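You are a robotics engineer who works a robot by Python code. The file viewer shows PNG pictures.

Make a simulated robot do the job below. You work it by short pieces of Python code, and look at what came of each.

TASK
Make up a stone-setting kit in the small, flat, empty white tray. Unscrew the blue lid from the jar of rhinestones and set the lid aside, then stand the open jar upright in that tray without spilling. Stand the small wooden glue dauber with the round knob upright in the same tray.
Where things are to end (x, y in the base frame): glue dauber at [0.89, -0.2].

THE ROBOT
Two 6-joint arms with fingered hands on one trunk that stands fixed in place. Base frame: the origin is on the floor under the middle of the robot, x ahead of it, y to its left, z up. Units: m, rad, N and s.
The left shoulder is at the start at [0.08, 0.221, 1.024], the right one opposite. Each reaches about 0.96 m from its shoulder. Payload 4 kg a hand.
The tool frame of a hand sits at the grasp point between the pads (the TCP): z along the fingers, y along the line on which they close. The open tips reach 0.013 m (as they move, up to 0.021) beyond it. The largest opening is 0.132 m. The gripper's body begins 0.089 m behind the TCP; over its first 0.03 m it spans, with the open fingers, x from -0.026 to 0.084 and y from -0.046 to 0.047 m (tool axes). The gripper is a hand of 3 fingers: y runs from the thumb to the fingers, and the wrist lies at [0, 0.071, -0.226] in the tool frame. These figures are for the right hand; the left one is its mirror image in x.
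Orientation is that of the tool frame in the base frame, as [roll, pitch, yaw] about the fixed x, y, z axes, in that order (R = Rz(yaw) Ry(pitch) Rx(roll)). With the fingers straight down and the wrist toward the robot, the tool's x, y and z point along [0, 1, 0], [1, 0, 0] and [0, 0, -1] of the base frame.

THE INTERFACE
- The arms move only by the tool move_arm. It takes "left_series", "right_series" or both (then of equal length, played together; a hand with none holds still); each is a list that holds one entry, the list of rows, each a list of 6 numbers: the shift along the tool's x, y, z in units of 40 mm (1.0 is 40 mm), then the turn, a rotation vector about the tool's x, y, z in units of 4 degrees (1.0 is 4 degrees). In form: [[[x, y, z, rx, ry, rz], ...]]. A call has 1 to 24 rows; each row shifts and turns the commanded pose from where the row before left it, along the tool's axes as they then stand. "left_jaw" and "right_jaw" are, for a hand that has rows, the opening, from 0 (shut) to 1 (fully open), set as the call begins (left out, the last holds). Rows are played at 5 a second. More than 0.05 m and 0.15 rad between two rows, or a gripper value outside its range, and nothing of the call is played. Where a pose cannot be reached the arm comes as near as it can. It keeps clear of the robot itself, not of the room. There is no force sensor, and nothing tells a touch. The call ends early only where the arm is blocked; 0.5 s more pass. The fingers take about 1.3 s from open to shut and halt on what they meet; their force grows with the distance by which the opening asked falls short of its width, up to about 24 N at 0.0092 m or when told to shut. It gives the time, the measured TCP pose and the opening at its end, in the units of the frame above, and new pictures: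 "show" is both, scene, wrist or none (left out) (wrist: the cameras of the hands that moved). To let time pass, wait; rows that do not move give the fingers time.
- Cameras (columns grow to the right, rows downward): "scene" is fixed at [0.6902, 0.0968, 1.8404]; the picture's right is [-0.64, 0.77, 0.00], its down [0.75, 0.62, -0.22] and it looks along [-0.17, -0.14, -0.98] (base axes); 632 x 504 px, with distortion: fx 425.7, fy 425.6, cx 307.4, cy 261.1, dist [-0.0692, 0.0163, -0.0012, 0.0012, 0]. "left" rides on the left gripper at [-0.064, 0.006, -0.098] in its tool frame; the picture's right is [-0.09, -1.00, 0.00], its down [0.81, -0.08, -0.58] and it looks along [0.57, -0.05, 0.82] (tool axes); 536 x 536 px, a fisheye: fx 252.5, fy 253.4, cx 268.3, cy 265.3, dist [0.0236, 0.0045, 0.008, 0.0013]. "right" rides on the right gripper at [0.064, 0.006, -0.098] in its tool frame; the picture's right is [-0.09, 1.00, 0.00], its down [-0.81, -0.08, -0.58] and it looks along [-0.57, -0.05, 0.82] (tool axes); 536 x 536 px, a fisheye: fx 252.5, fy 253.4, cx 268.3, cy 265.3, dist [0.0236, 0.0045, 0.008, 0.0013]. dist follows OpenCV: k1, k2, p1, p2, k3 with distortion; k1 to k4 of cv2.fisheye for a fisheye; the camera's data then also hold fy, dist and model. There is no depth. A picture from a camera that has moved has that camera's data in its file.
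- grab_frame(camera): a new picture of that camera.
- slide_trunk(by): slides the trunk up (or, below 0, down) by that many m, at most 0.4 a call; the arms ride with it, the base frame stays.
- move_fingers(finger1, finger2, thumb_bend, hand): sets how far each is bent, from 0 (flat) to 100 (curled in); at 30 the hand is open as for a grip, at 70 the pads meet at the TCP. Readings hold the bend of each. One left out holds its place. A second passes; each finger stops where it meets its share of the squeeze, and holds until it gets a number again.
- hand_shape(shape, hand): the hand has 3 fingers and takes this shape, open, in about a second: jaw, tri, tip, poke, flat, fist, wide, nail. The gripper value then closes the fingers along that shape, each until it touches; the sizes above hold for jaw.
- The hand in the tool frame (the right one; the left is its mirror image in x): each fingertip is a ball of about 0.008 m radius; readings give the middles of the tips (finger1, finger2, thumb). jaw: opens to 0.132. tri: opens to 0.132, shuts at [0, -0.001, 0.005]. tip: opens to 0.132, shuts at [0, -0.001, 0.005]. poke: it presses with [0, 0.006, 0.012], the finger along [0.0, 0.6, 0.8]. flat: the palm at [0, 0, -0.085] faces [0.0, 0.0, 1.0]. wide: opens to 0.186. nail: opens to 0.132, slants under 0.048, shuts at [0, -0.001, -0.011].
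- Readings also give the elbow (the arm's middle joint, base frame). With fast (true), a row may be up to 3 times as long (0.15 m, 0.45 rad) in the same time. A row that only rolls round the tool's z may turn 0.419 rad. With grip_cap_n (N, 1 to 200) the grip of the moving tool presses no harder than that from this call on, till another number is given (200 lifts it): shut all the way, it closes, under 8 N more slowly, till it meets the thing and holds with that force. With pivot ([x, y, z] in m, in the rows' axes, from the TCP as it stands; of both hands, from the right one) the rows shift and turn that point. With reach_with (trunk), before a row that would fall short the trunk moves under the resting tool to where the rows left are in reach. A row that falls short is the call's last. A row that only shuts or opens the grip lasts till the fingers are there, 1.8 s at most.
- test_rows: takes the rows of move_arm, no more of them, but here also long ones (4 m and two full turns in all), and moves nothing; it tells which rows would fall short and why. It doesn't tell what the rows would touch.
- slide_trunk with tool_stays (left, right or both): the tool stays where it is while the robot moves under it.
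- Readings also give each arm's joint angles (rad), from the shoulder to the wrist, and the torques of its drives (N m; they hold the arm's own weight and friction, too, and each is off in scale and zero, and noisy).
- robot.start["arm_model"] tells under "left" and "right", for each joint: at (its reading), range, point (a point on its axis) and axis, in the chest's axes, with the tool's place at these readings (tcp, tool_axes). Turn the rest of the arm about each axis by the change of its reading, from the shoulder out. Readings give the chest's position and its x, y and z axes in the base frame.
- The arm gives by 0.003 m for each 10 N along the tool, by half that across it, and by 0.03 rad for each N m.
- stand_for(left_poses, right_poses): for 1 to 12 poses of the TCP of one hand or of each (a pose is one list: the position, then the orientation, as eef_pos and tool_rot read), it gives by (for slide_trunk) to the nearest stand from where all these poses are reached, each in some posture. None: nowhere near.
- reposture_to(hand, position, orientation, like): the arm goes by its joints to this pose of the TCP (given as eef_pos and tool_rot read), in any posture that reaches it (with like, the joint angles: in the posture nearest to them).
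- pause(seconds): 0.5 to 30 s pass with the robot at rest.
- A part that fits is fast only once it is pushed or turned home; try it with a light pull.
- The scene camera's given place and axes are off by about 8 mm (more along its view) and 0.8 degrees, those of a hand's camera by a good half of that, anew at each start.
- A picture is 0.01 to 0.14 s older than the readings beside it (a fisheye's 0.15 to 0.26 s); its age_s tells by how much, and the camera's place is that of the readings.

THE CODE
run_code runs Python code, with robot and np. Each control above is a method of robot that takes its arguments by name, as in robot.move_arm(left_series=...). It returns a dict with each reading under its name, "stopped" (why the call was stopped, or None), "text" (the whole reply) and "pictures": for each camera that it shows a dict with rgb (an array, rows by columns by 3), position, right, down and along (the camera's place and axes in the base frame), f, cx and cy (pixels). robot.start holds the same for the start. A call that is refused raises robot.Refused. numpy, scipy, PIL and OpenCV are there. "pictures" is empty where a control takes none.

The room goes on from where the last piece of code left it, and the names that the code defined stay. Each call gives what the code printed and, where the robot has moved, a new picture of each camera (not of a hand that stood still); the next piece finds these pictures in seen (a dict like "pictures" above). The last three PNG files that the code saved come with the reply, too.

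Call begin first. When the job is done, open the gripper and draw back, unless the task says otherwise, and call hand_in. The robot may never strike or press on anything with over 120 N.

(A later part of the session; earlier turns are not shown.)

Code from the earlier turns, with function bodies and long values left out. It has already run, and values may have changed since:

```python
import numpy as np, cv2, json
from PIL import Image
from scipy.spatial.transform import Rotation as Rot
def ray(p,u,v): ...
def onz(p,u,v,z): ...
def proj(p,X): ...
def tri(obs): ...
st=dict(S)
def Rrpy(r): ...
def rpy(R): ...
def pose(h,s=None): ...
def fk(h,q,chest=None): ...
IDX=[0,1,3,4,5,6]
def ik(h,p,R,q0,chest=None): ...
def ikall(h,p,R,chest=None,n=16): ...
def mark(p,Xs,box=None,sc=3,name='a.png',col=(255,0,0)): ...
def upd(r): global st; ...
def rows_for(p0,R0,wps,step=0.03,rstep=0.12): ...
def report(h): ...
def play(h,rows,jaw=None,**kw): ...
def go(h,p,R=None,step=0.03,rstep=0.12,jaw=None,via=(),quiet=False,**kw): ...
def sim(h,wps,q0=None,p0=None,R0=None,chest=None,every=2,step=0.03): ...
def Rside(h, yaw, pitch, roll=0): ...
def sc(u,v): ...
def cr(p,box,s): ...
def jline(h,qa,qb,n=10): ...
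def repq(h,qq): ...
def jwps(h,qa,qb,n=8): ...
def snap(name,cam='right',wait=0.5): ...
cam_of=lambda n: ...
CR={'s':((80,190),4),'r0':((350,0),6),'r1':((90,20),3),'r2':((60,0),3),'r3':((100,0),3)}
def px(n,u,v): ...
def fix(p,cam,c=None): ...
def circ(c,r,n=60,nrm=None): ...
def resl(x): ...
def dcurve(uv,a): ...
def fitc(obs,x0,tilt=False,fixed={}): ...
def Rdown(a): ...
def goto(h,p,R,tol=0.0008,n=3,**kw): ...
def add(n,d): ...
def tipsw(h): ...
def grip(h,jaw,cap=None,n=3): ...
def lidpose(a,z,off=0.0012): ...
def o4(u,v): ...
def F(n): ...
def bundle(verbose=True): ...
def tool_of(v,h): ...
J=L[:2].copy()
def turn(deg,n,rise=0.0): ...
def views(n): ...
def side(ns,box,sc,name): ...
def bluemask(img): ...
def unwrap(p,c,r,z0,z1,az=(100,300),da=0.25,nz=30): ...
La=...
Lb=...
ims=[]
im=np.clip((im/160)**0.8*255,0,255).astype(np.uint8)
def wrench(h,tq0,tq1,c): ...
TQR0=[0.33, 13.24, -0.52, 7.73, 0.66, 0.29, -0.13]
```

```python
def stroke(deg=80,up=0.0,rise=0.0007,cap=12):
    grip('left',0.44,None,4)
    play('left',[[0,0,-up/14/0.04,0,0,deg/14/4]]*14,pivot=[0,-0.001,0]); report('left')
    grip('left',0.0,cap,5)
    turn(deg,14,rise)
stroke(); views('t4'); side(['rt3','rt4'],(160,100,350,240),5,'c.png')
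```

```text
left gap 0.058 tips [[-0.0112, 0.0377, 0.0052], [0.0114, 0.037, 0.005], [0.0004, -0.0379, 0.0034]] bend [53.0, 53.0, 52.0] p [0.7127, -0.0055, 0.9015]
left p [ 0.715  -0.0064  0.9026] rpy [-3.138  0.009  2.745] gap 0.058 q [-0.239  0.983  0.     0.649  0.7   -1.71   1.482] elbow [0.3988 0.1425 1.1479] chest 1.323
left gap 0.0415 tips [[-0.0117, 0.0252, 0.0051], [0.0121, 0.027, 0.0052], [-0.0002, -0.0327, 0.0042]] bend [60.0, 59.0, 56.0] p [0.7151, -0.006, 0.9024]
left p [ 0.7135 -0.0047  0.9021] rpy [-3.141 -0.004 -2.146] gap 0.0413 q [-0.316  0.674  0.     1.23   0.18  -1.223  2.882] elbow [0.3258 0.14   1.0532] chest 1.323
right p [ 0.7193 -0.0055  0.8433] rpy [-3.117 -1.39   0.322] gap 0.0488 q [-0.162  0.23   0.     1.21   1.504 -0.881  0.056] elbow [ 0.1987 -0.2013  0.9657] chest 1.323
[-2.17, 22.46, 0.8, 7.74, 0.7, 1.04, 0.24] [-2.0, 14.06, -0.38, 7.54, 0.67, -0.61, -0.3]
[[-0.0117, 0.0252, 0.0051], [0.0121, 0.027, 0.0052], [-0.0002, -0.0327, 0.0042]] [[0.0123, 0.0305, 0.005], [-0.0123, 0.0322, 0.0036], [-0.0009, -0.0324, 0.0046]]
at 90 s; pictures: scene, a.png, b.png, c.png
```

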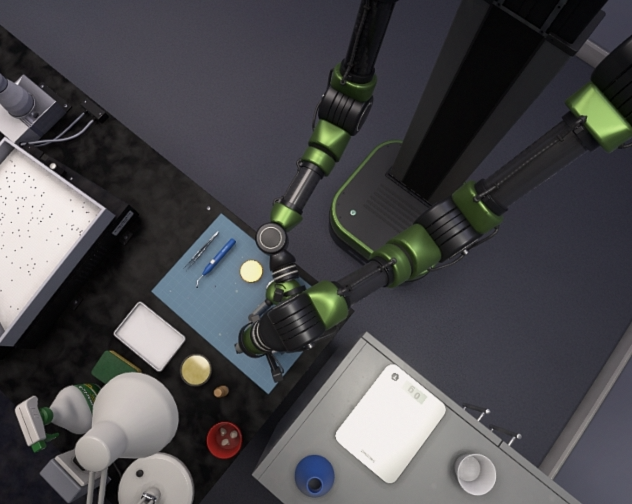

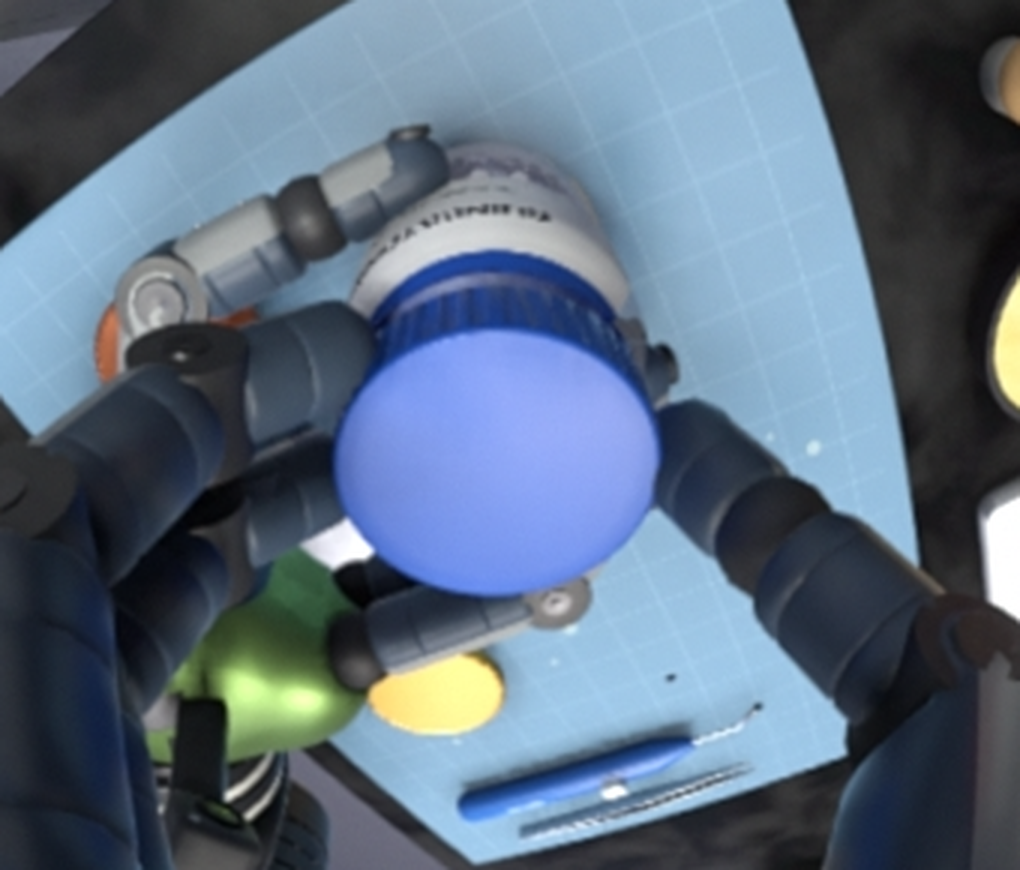

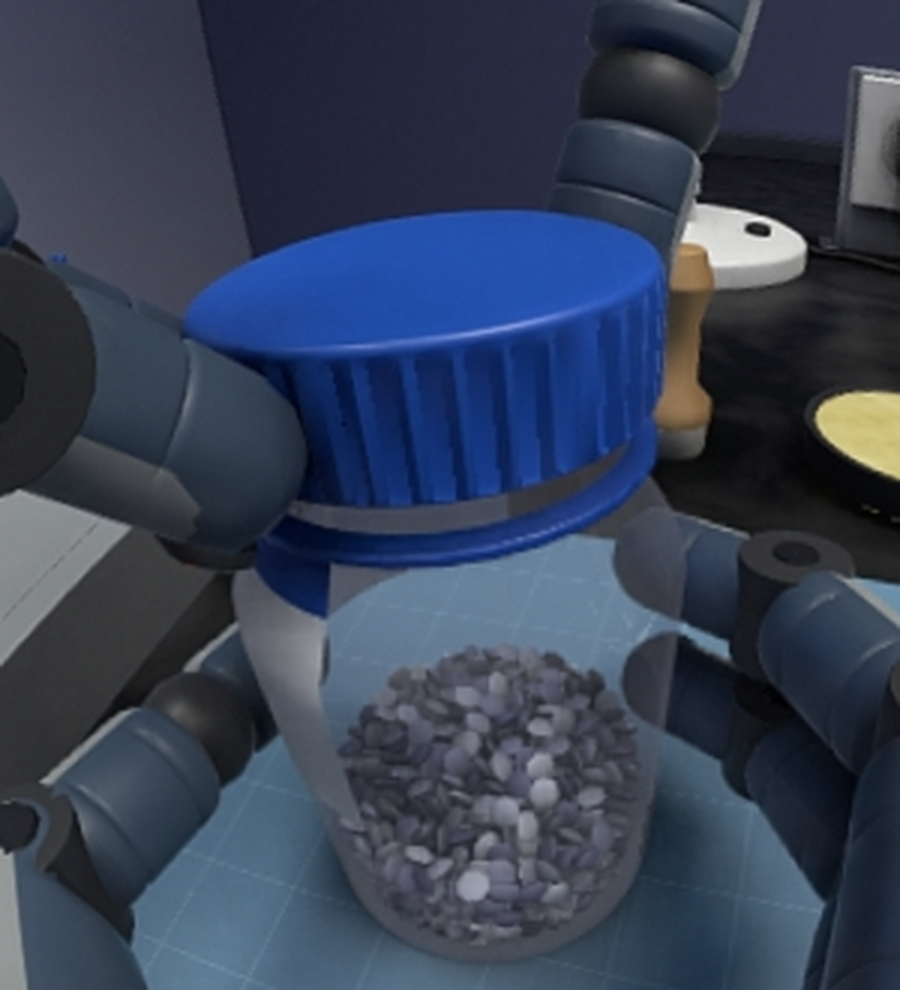

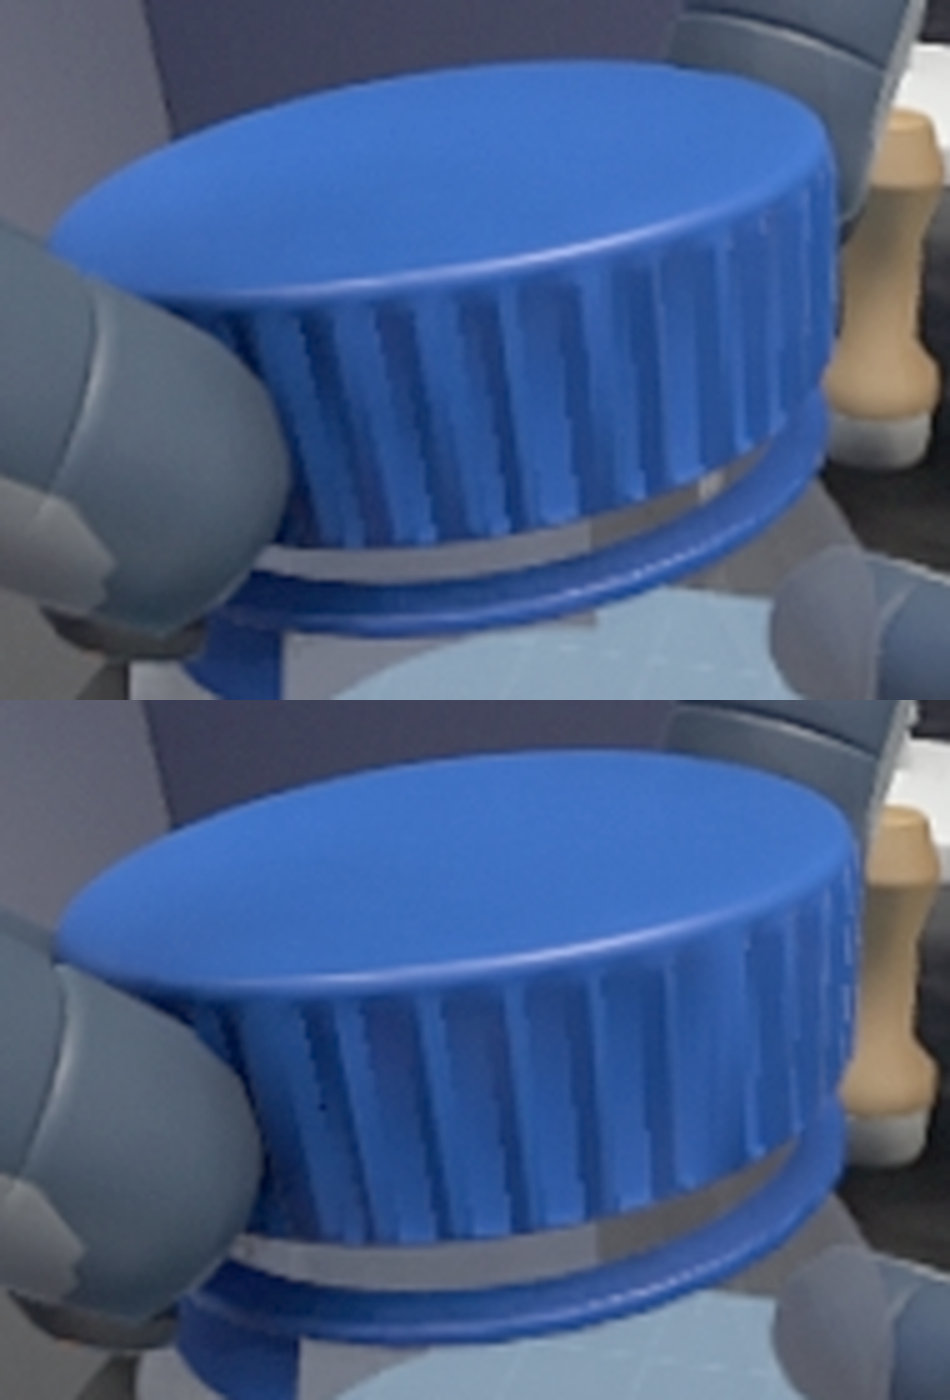

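```python
def shift(h,d,n=1):
    p,R=pose(h); return play(h,[[float(x) for x in np.r_[R.T@np.array(d,float)/n/0.04,0,0,0]]]*n)
def stroke(deg=80,rise=0.0007,cap=10,pre=(-0.0022,0,0),post=(0.002,0,0)):
    grip('left',0.44,None,4)
    play('left',[[0,0,0,0,0,deg/14/4]]*14,pivot=[0,-0.001,0]); shift('left',pre); report('left')
    grip('left',0.0,cap,5)
    # turn about the lid's axis as the fingertips give it, and take the pre-shift back on the way
    t=np.array(st['left_fingertips']); yc=float((t[:2,1].mean()+0.002+t[2,1])/2)
    p,R=pose('left'); rows=[]
    for i in range(14):
        rows.append([float(x) for x in np.r_[R.T@(np.array(post)+[0,0,rise])/14/0.04,0,0,-deg/14/4]]); R=R@Rot.from_euler('z',-deg/14,degrees=True).as_matrix()
    play('left',rows,pivot=[0,yc,0]); print('yc',yc)
    report('left'); report('right'); print(st['left_joint torques'],st['right_joint torques'])
stroke(); views('t5')
stroke(); views('t6'); side(['rt5','rt6'],(160,100,350,240),5,'c.png')
```

```text
left gap 0.0582 tips [[-0.0117, 0.0376, 0.0052], [0.0118, 0.0368, 0.0056], [-0.0004, -0.0381, 0.0043]] bend [52.0, 52.0, 52.0] p [0.7135, -0.0053, 0.9032]
left p [ 0.7128 -0.0047  0.9037] rpy [-3.14   0.005  2.742] gap 0.0582 q [-0.239  0.967  0.     0.686  0.7   -1.728  1.496] elbow [0.4009 0.1434 1.1409] chest 1.323
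left gap 0.0419 tips [[-0.0118, 0.0255, 0.0048], [0.011, 0.0259, 0.0068], [0.0007, -0.0326, 0.0043]] bend [59.0, 59.0, 55.0] p [0.7125, -0.005, 0.9033]
yc -0.0024499999999999973
left p [ 0.7101 -0.0073  0.9018] rpy [-3.131 -0.004 -2.145] gap 0.0421 q [-0.318  0.663  0.     1.253  0.178 -1.225  2.887] elbow [0.3269 0.1373 1.0509] chest 1.323
right p [ 0.7192 -0.005   0.8434] rpy [-3.137 -1.39   0.341] gap 0.0488 q [-0.164  0.23   0.     1.211  1.501 -0.88   0.059] elbow [ 0.2029 -0.2     0.9677] chest 1.323
[-0.59, 20.87, 0.9, 8.16, 0.14, 0.84, 0.07] [-0.05, 13.69, -0.47, 8.2, 0.74, 0.03, -0.25]
left gap 0.0581 tips [[-0.0115, 0.037, 0.0052], [0.0129, 0.0373, 0.0048], [-0.0001, -0.0381, 0.0039]] bend [52.0, 52.0, 52.0] p [0.7102, -0.0072, 0.9017]
left p [ 0.7106 -0.0059  0.9041] rpy [-3.138  0.009  2.746] gap 0.0581 q [-0.239  0.956  0.     0.705  0.703 -1.733  1.503] elbow [0.3972 0.1421 1.1381] chest 1.323
left gap 0.0418 tips [[-0.0117, 0.0289, 0.0047], [0.0121, 0.029, 0.0051], [-0.0002, -0.0296, 0.0045]] bend [57.0, 58.0, 57.0] p [0.7108, -0.0062, 0.9037]
yc 0.0006749999999999985
left p [ 0.7117 -0.0055  0.904 ] rpy [-3.133  0.002 -2.146] gap 0.0418 q [-0.318  0.67   0.     1.239  0.175 -1.22   2.883] elbow [0.3257 0.1387 1.052 ] chest 1.3237
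right p [ 0.719  -0.0051  0.8429] rpy [ 3.131 -1.389  0.352] gap 0.0488 q [-0.166  0.232  0.     1.211  1.497 -0.876  0.061] elbow [ 0.2029 -0.2     0.9677] chest 1.3237
[0.91, 20.55, 0.86, 7.82, -0.47, 0.65, -0.23] [1.36, 13.3, -0.44, 7.67, 0.57, 0.4, -0.09]
at 114 s; pictures: scene, a.png, b.png, c.png
```

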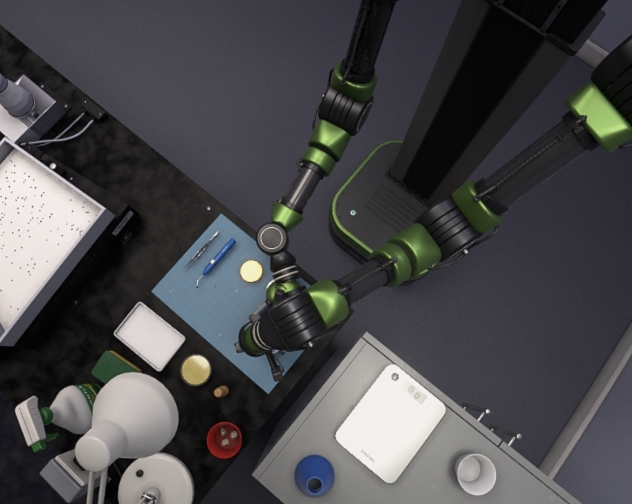

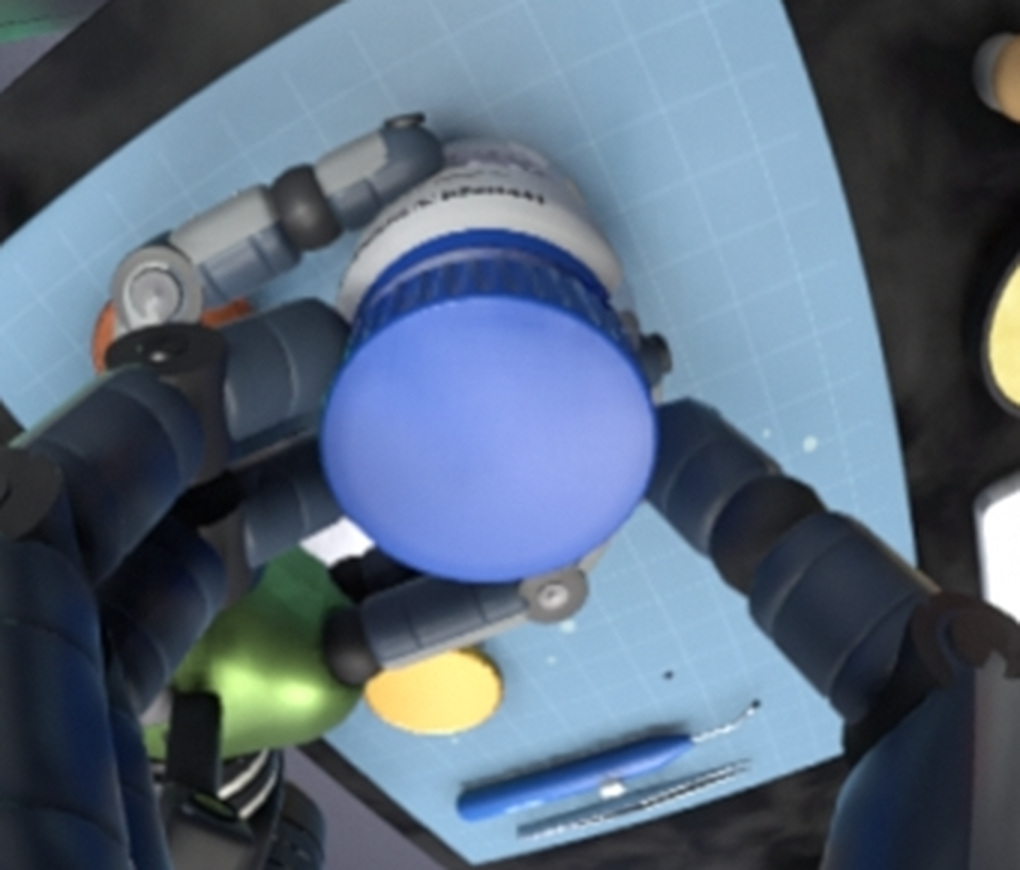

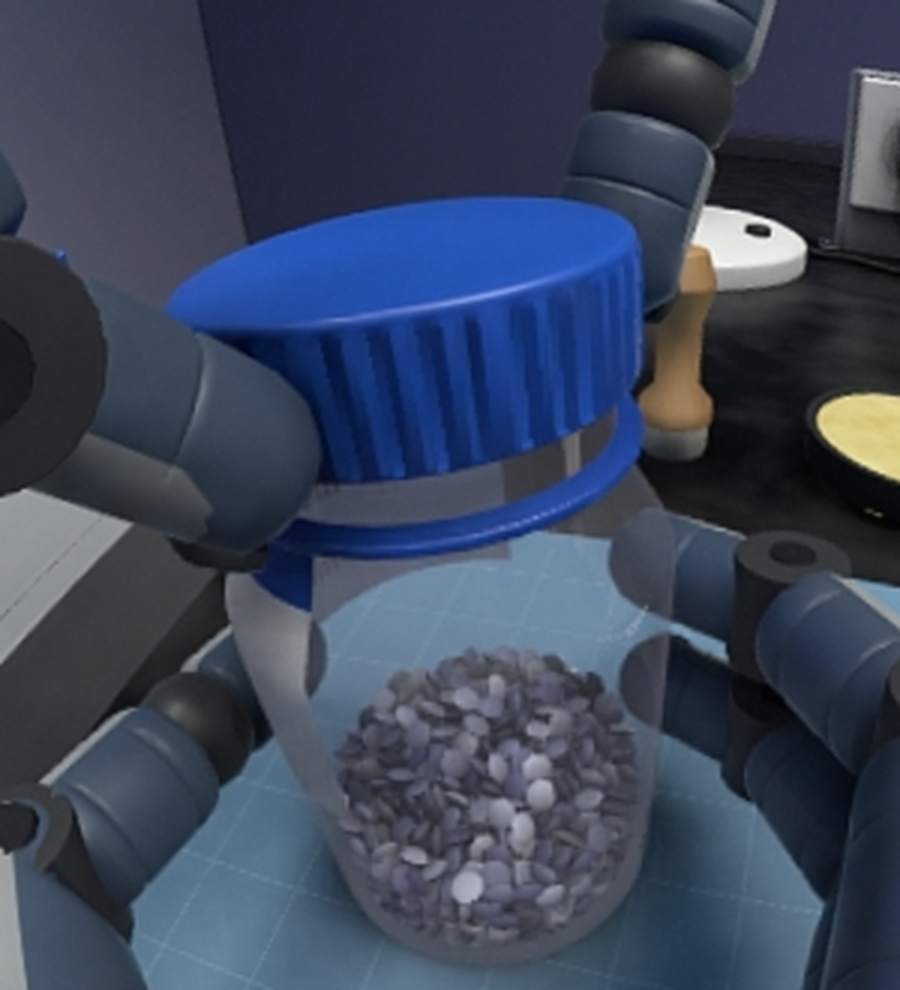

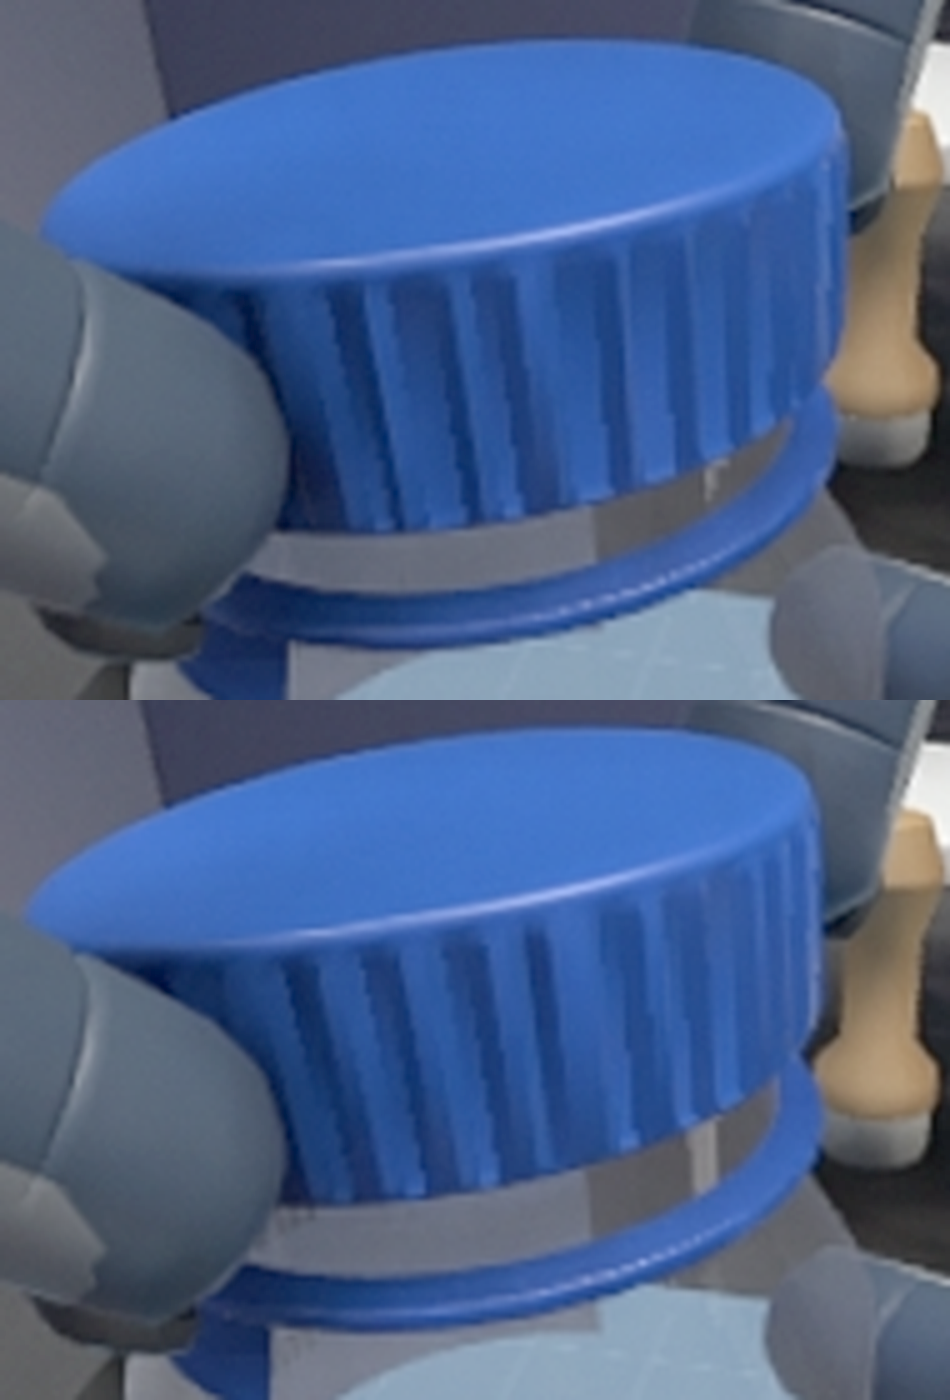

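```python
tq=list(st['left_joint torques']); tqr=list(st['right_joint torques'])
shift('left',[0,0,0.0025],2); views('t7'); report('left'); report('right')
print(tq,st['left_joint torques']); print(tqr,st['right_joint torques'])
side(['rt6','rt7'],(160,100,350,240),5,'c.png')
```

```text
left p [ 0.7122 -0.0057  0.9054] rpy [-3.133  0.002 -2.146] gap 0.0418 q [-0.318  0.67   0.     1.244  0.175 -1.225  2.883] elbow [0.3257 0.1387 1.052 ] chest 1.3237
right p [ 0.719  -0.005   0.8429] rpy [ 3.119 -1.39   0.366] gap 0.0489 q [-0.166  0.23   0.     1.213  1.496 -0.876  0.061] elbow [ 0.2029 -0.2     0.9677] chest 1.3237
[1.48, 20.66, 0.96, 7.74, -0.42, 0.55, -0.27] [1.63, 21.48, 0.85, 7.94, -0.45, 0.49, -0.28]
[1.33, 12.9, -0.59, 7.28, 0.64, 0.47, -0.15] [1.67, 13.43, -0.57, 7.21, 0.63, 0.55, -0.09]
at 115 s; pictures: scene, a.png, b.png, c.png
```

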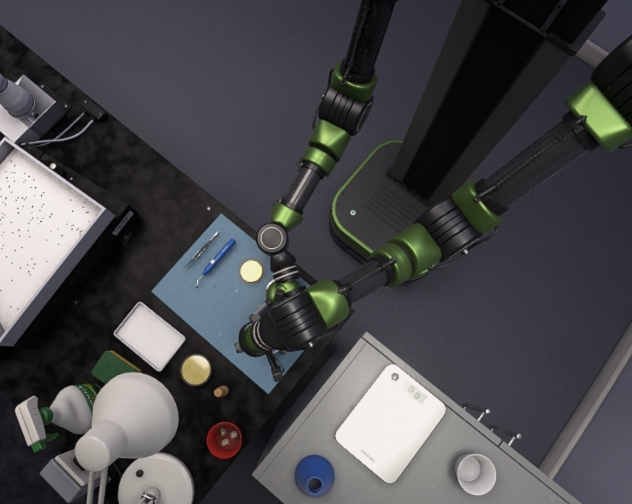

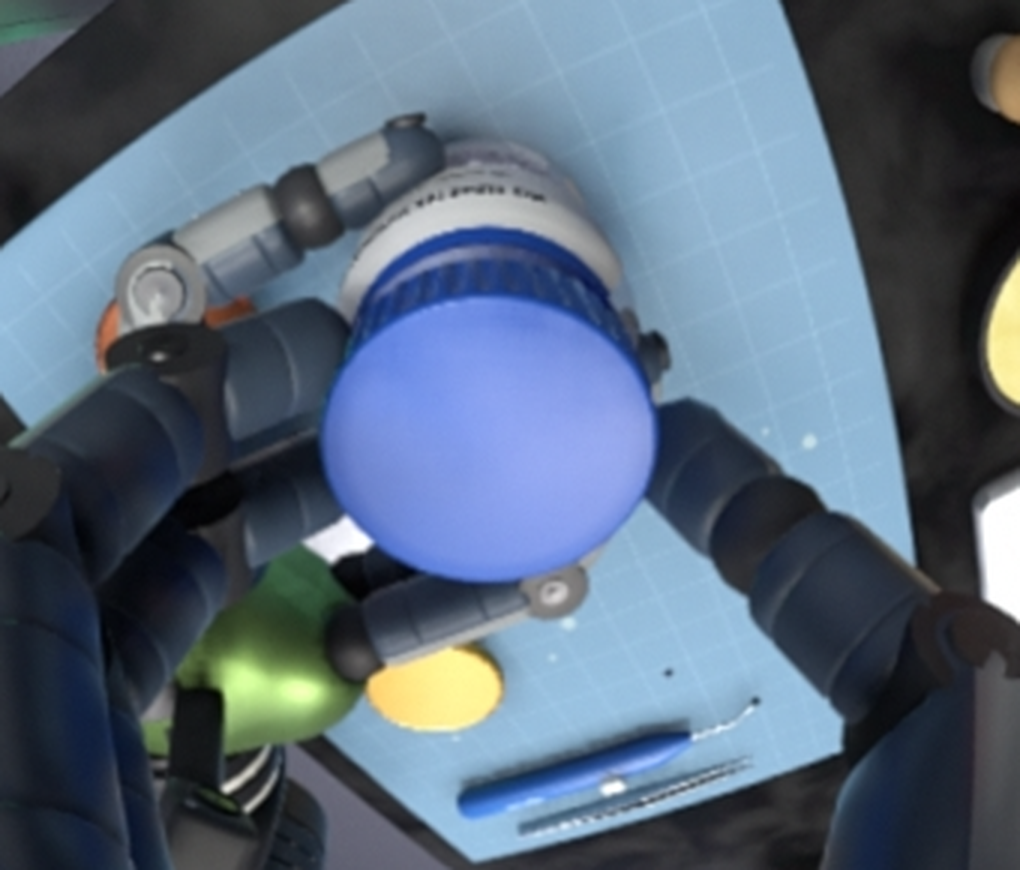

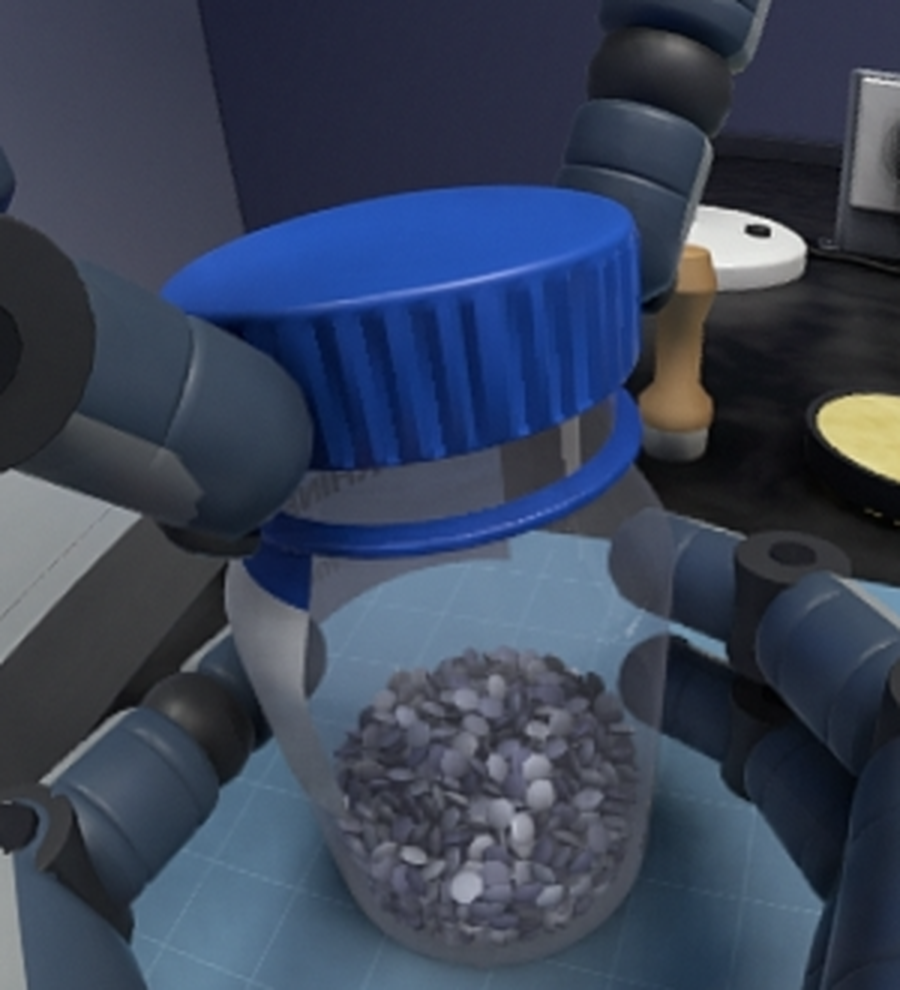

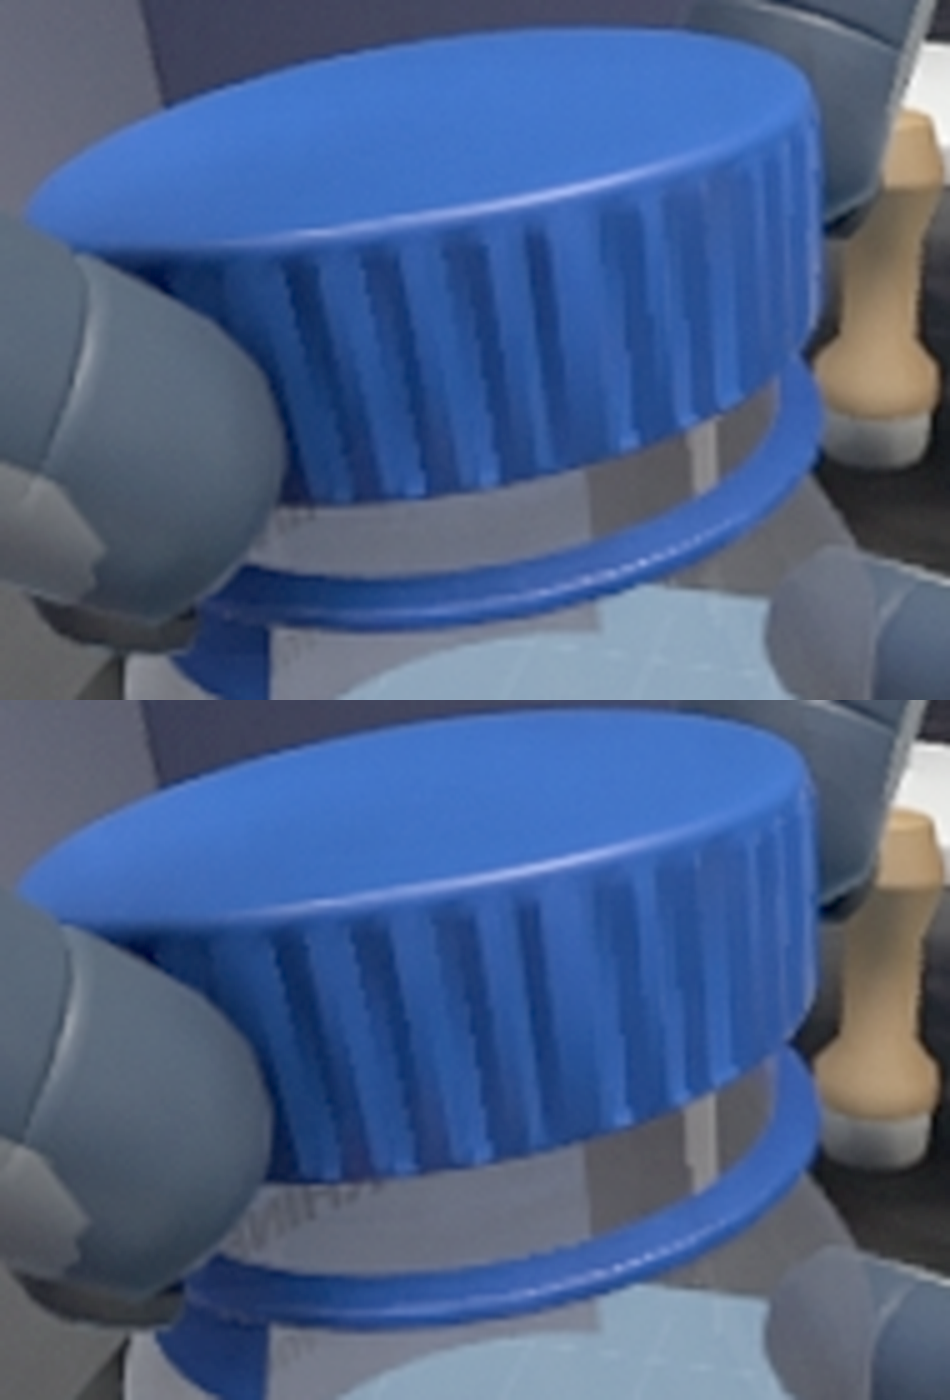

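```python
shift('left',[0,-0.0015,0.006],3); views('t8'); report('left'); report('right')
print(st['left_joint torques'],st['right_joint torques'])
```

```text
left p [ 0.7125 -0.0069  0.9122] rpy [-3.133  0.004 -2.148] gap 0.042 q [-0.321  0.677  0.     1.251  0.171 -1.239  2.889] elbow [0.332  0.135  1.0563] chest 1.3237
right p [ 0.7188 -0.0057  0.8427] rpy [-3.14  -1.393  0.343] gap 0.0488 q [-0.164  0.23   0.     1.211  1.501 -0.878  0.059] elbow [ 0.2029 -0.2     0.9677] chest 1.3237
[-0.21, 21.82, 0.74, 7.69, 0.2, 0.65, -0.02] [-0.25, 13.89, -0.51, 7.72, 0.66, 0.09, -0.27]
at 116 s; pictures: scene, left, a.png, b.png
```

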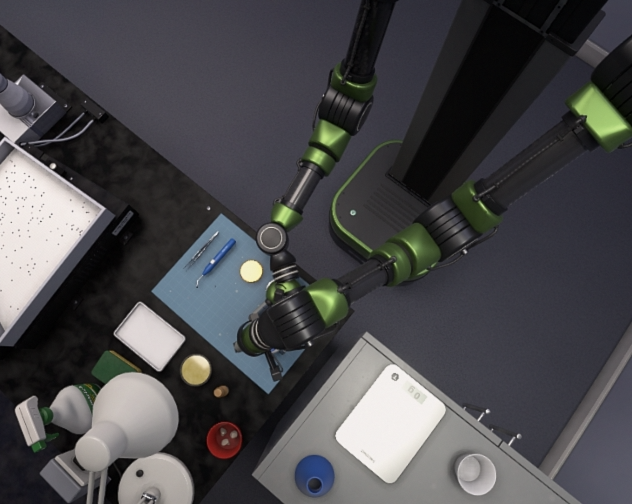

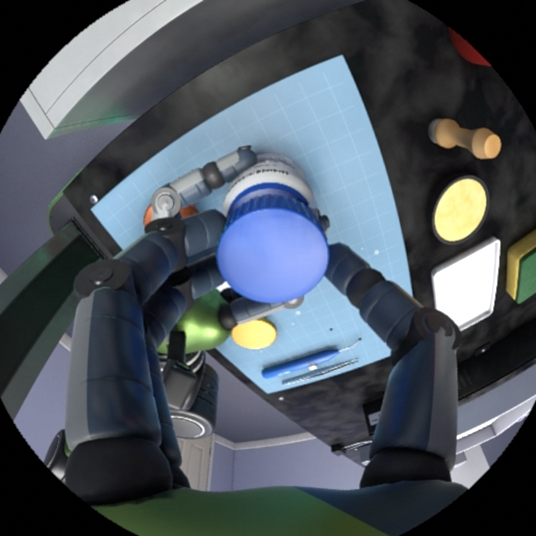

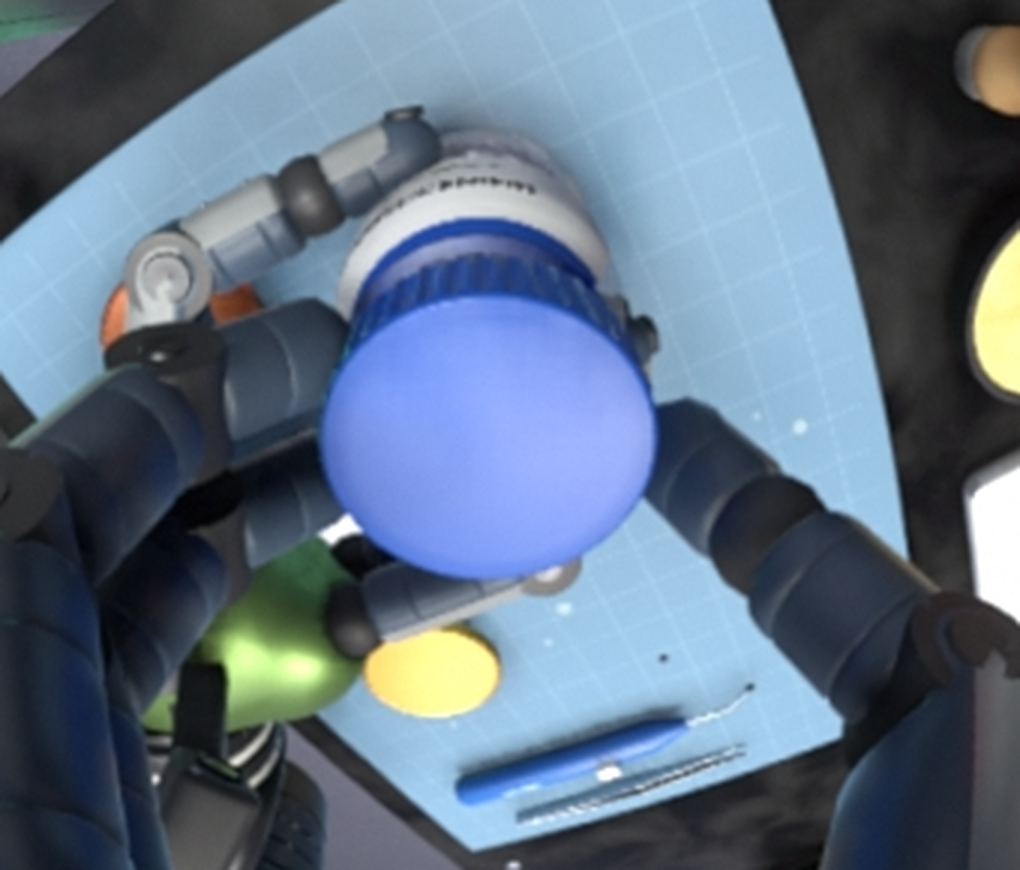

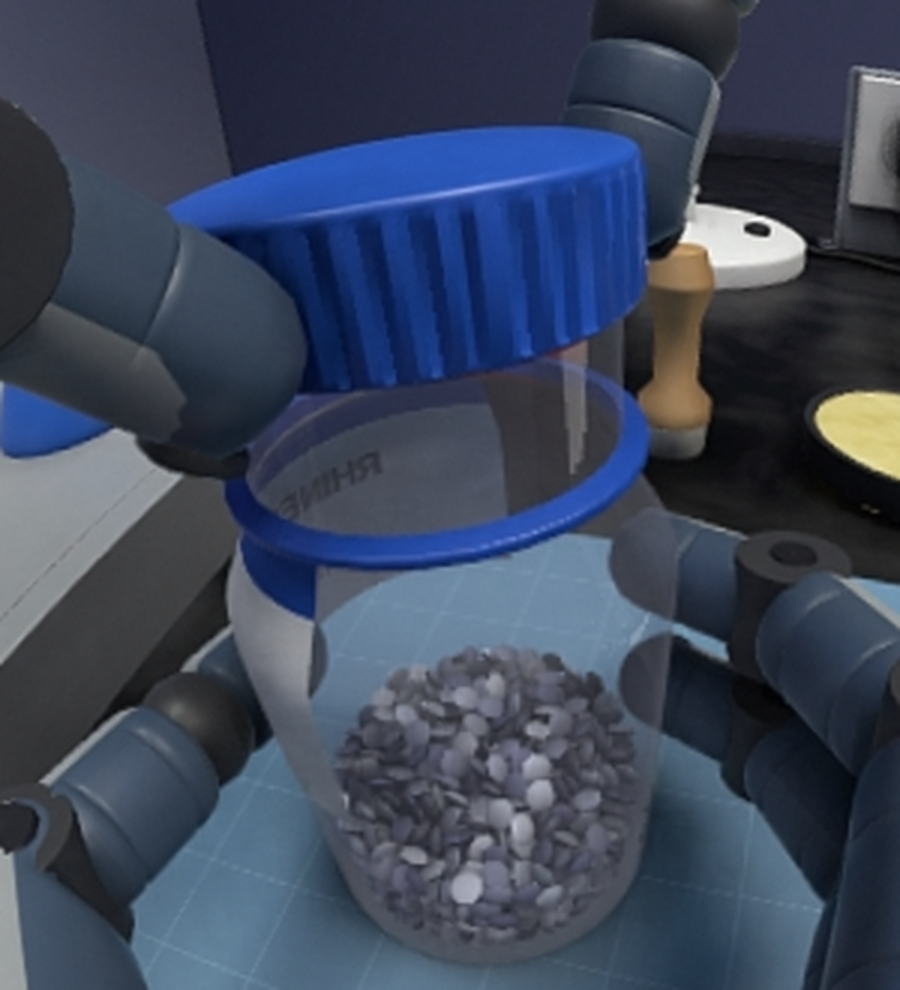

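```python
shift('left',[0,0,0.033],5); snap('rt9'); report('left')
LP=np.array([0.777,0.034])
sim('left',[([*LP,0.945],Rdown(122)),([*LP,0.817],Rdown(122))])
go('left',[*LP,0.945],Rdown(122),step=0.015,rstep=0.08)
snap('l8','left'); snap('r11','right',0)
mark(F('l8'),circ([*LP,0.802],0.025,30),None,2,'a.png'); mark(F('rt9'),None,(110,0,410,370),3,'b.png')
```

```text
left p [ 0.712  -0.008   0.9459] rpy [-3.133  0.004 -2.148] gap 0.042 q [-0.323  0.707  0.     1.3    0.166 -1.316  2.904] elbow [0.3392 0.1333 1.0647] chest 1.3237
0 [0.728 0.002 0.946] q [-0.28  0.75  1.21  0.26 -1.3   2.76] el [0.35 0.14 1.08] wr [0.67 0.05 1.17] 
2 [0.761 0.023 0.945] q [-0.22  0.87  0.98  0.44 -1.3   2.46] el [0.39 0.15 1.11] wr [0.72 0.08 1.17] 
4 [0.777 0.034 0.919] q [-0.19  0.94  0.77  0.52 -1.24  2.27] el [0.4  0.16 1.13] wr [0.74 0.09 1.15] 
6 [0.777 0.034 0.868] q [-0.19  0.96  0.59  0.56 -1.1   2.17] el [0.4  0.16 1.14] wr [0.74 0.09 1.09] 
8 [0.777 0.034 0.817] q [-0.19  1.03  0.31  0.63 -0.92  2.04] el [0.42 0.16 1.16] wr [0.73 0.09 1.04] ERR 0.007
left p [0.7768 0.0356 0.9447] rpy [-3.14  -0.005 -2.576] gap 0.0428 q [-0.187  0.942  0.     0.853  0.511 -1.311  2.314] elbow [0.4    0.1606 1.1323] chest 1.3248
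  err [-0.0002  0.0016 -0.0003] [-0.2299  0.1938  0.4063]
at 120 s; pictures: scene, left, a.png, b.png
```

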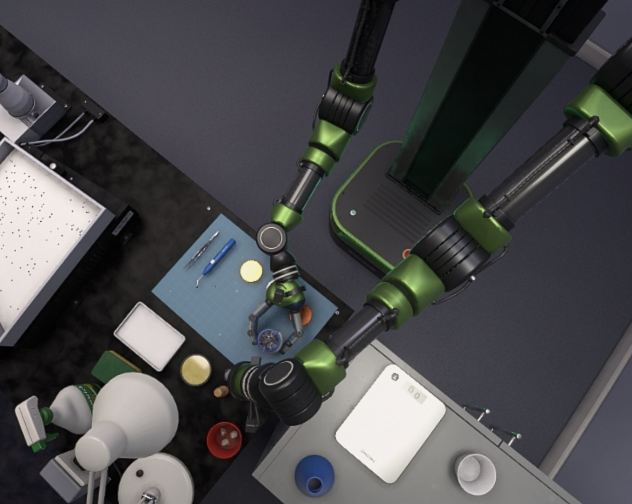

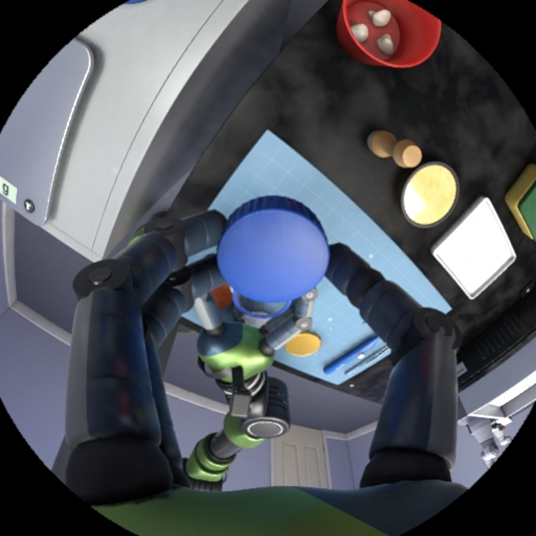

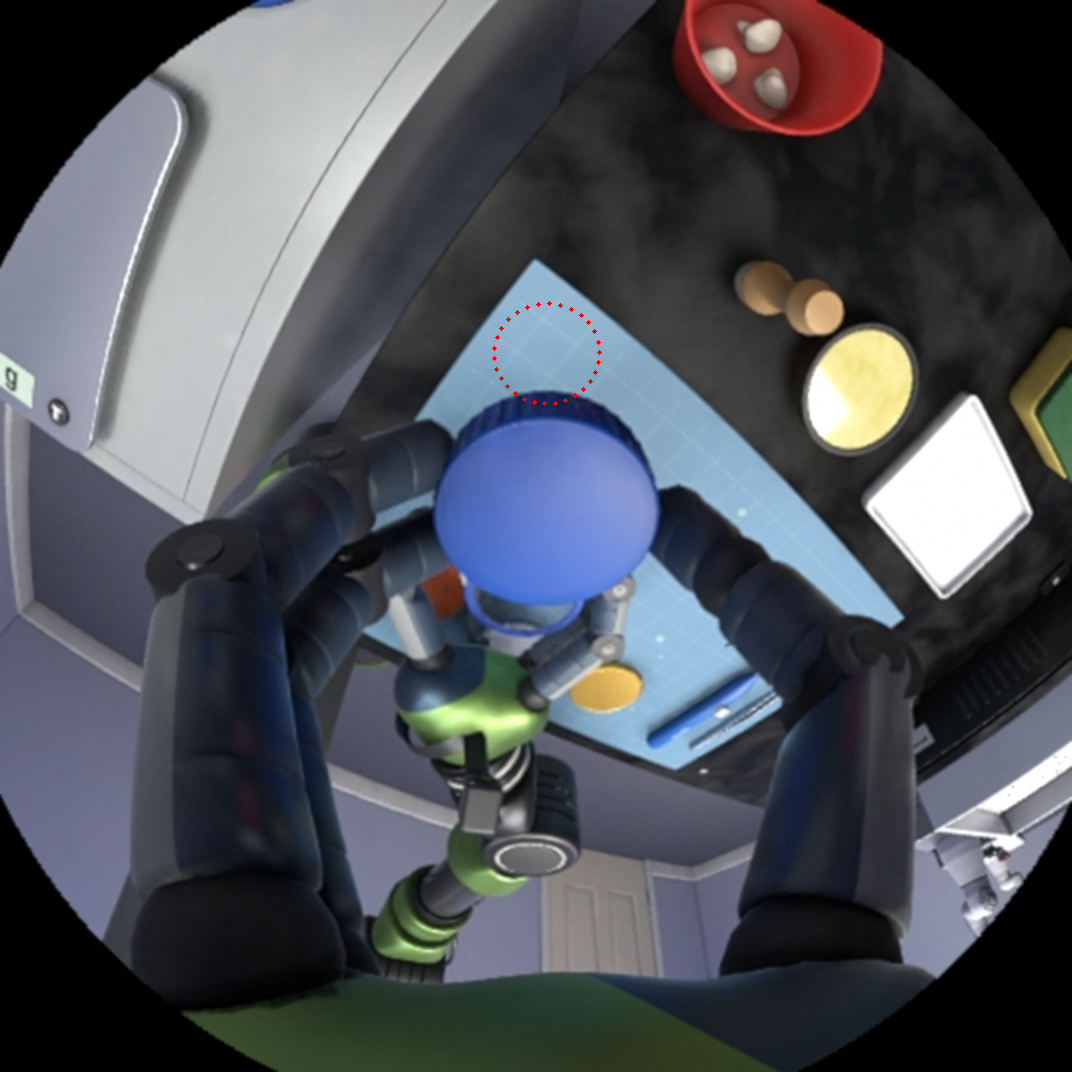

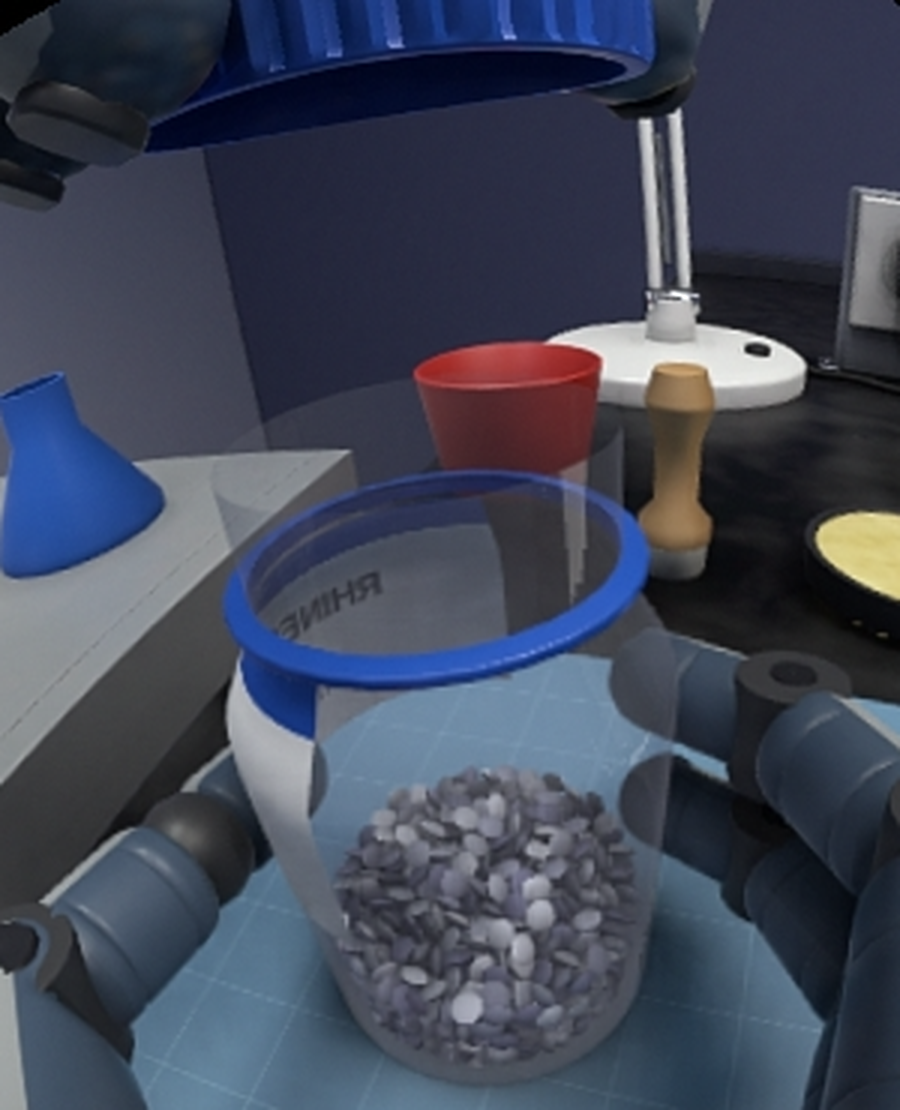

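```python
for n,a,b in [('rimNL',(114,213),(403,258)),]: pass
mark(F('s'),None,(0,120,200,380),4,'a.png'); mark(F('r1'),None,(320,120,536,340),4,'b.png')
ch=np.array(st['chest position'])
for cz in (1.28,1.25,1.22):
    c=np.array([ch[0],ch[1],cz])
    q,e=ik('left',np.array([*LP,0.815]),Rdown(122),st['left_joint angles'],c); print(cz,'L',q[IDX],round(e,4))
    for yaw in (0,10):
        q,e=ik('right',np.array([0.898,-0.268,0.843]),Rside('right',yaw,10),st['right_joint angles'],c); print('   R',yaw,q[IDX],round(e,4),fk('right',q,c)[2][[3,5]].round(3).tolist())
```

```text
1.28 L [-0.189   0.9562  0.5665  0.5647 -1.0778  2.1597] 0.0001
   R 0 [ 0.193   0.8878  0.211   1.7757 -0.9122 -0.3813] 0.0018 [[0.392, -0.283, 1.073], [0.674, -0.338, 0.884]]
   R 10 [ 0.2414  0.7295  0.5824  1.5437 -1.0661 -0.1031] 0.0203 [[0.353, -0.289, 1.026], [0.665, -0.366, 0.902]]
1.25 L [-0.1889  0.936   0.6935  0.5378 -1.169   2.2217] 0.0
   R 0 [ 0.1937  0.734   0.607   1.5847 -0.8883 -0.0752] 0.0 [[0.357, -0.276, 0.997], [0.676, -0.339, 0.882]]
   R 10 [ 0.2469  0.9826  0.1216  1.6522 -1.109  -0.3419] 0.0071 [[0.406, -0.304, 1.074], [0.686, -0.374, 0.886]]
1.22 L [-0.1889  0.9348  0.7833  0.5208 -1.2453  2.2695] 0.0
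   R 0 [ 0.1937  0.6873  0.7829  1.4801 -0.8932  0.0909] 0.0 [[0.346, -0.274, 0.954], [0.676, -0.339, 0.882]]
   R 10 [ 0.2476  0.828   0.5212  1.5301 -1.111  -0.069 ] 0.0 [[0.376, -0.296, 0.994], [0.691, -0.376, 0.882]]
at 120 s; pictures: a.png, b.png
```

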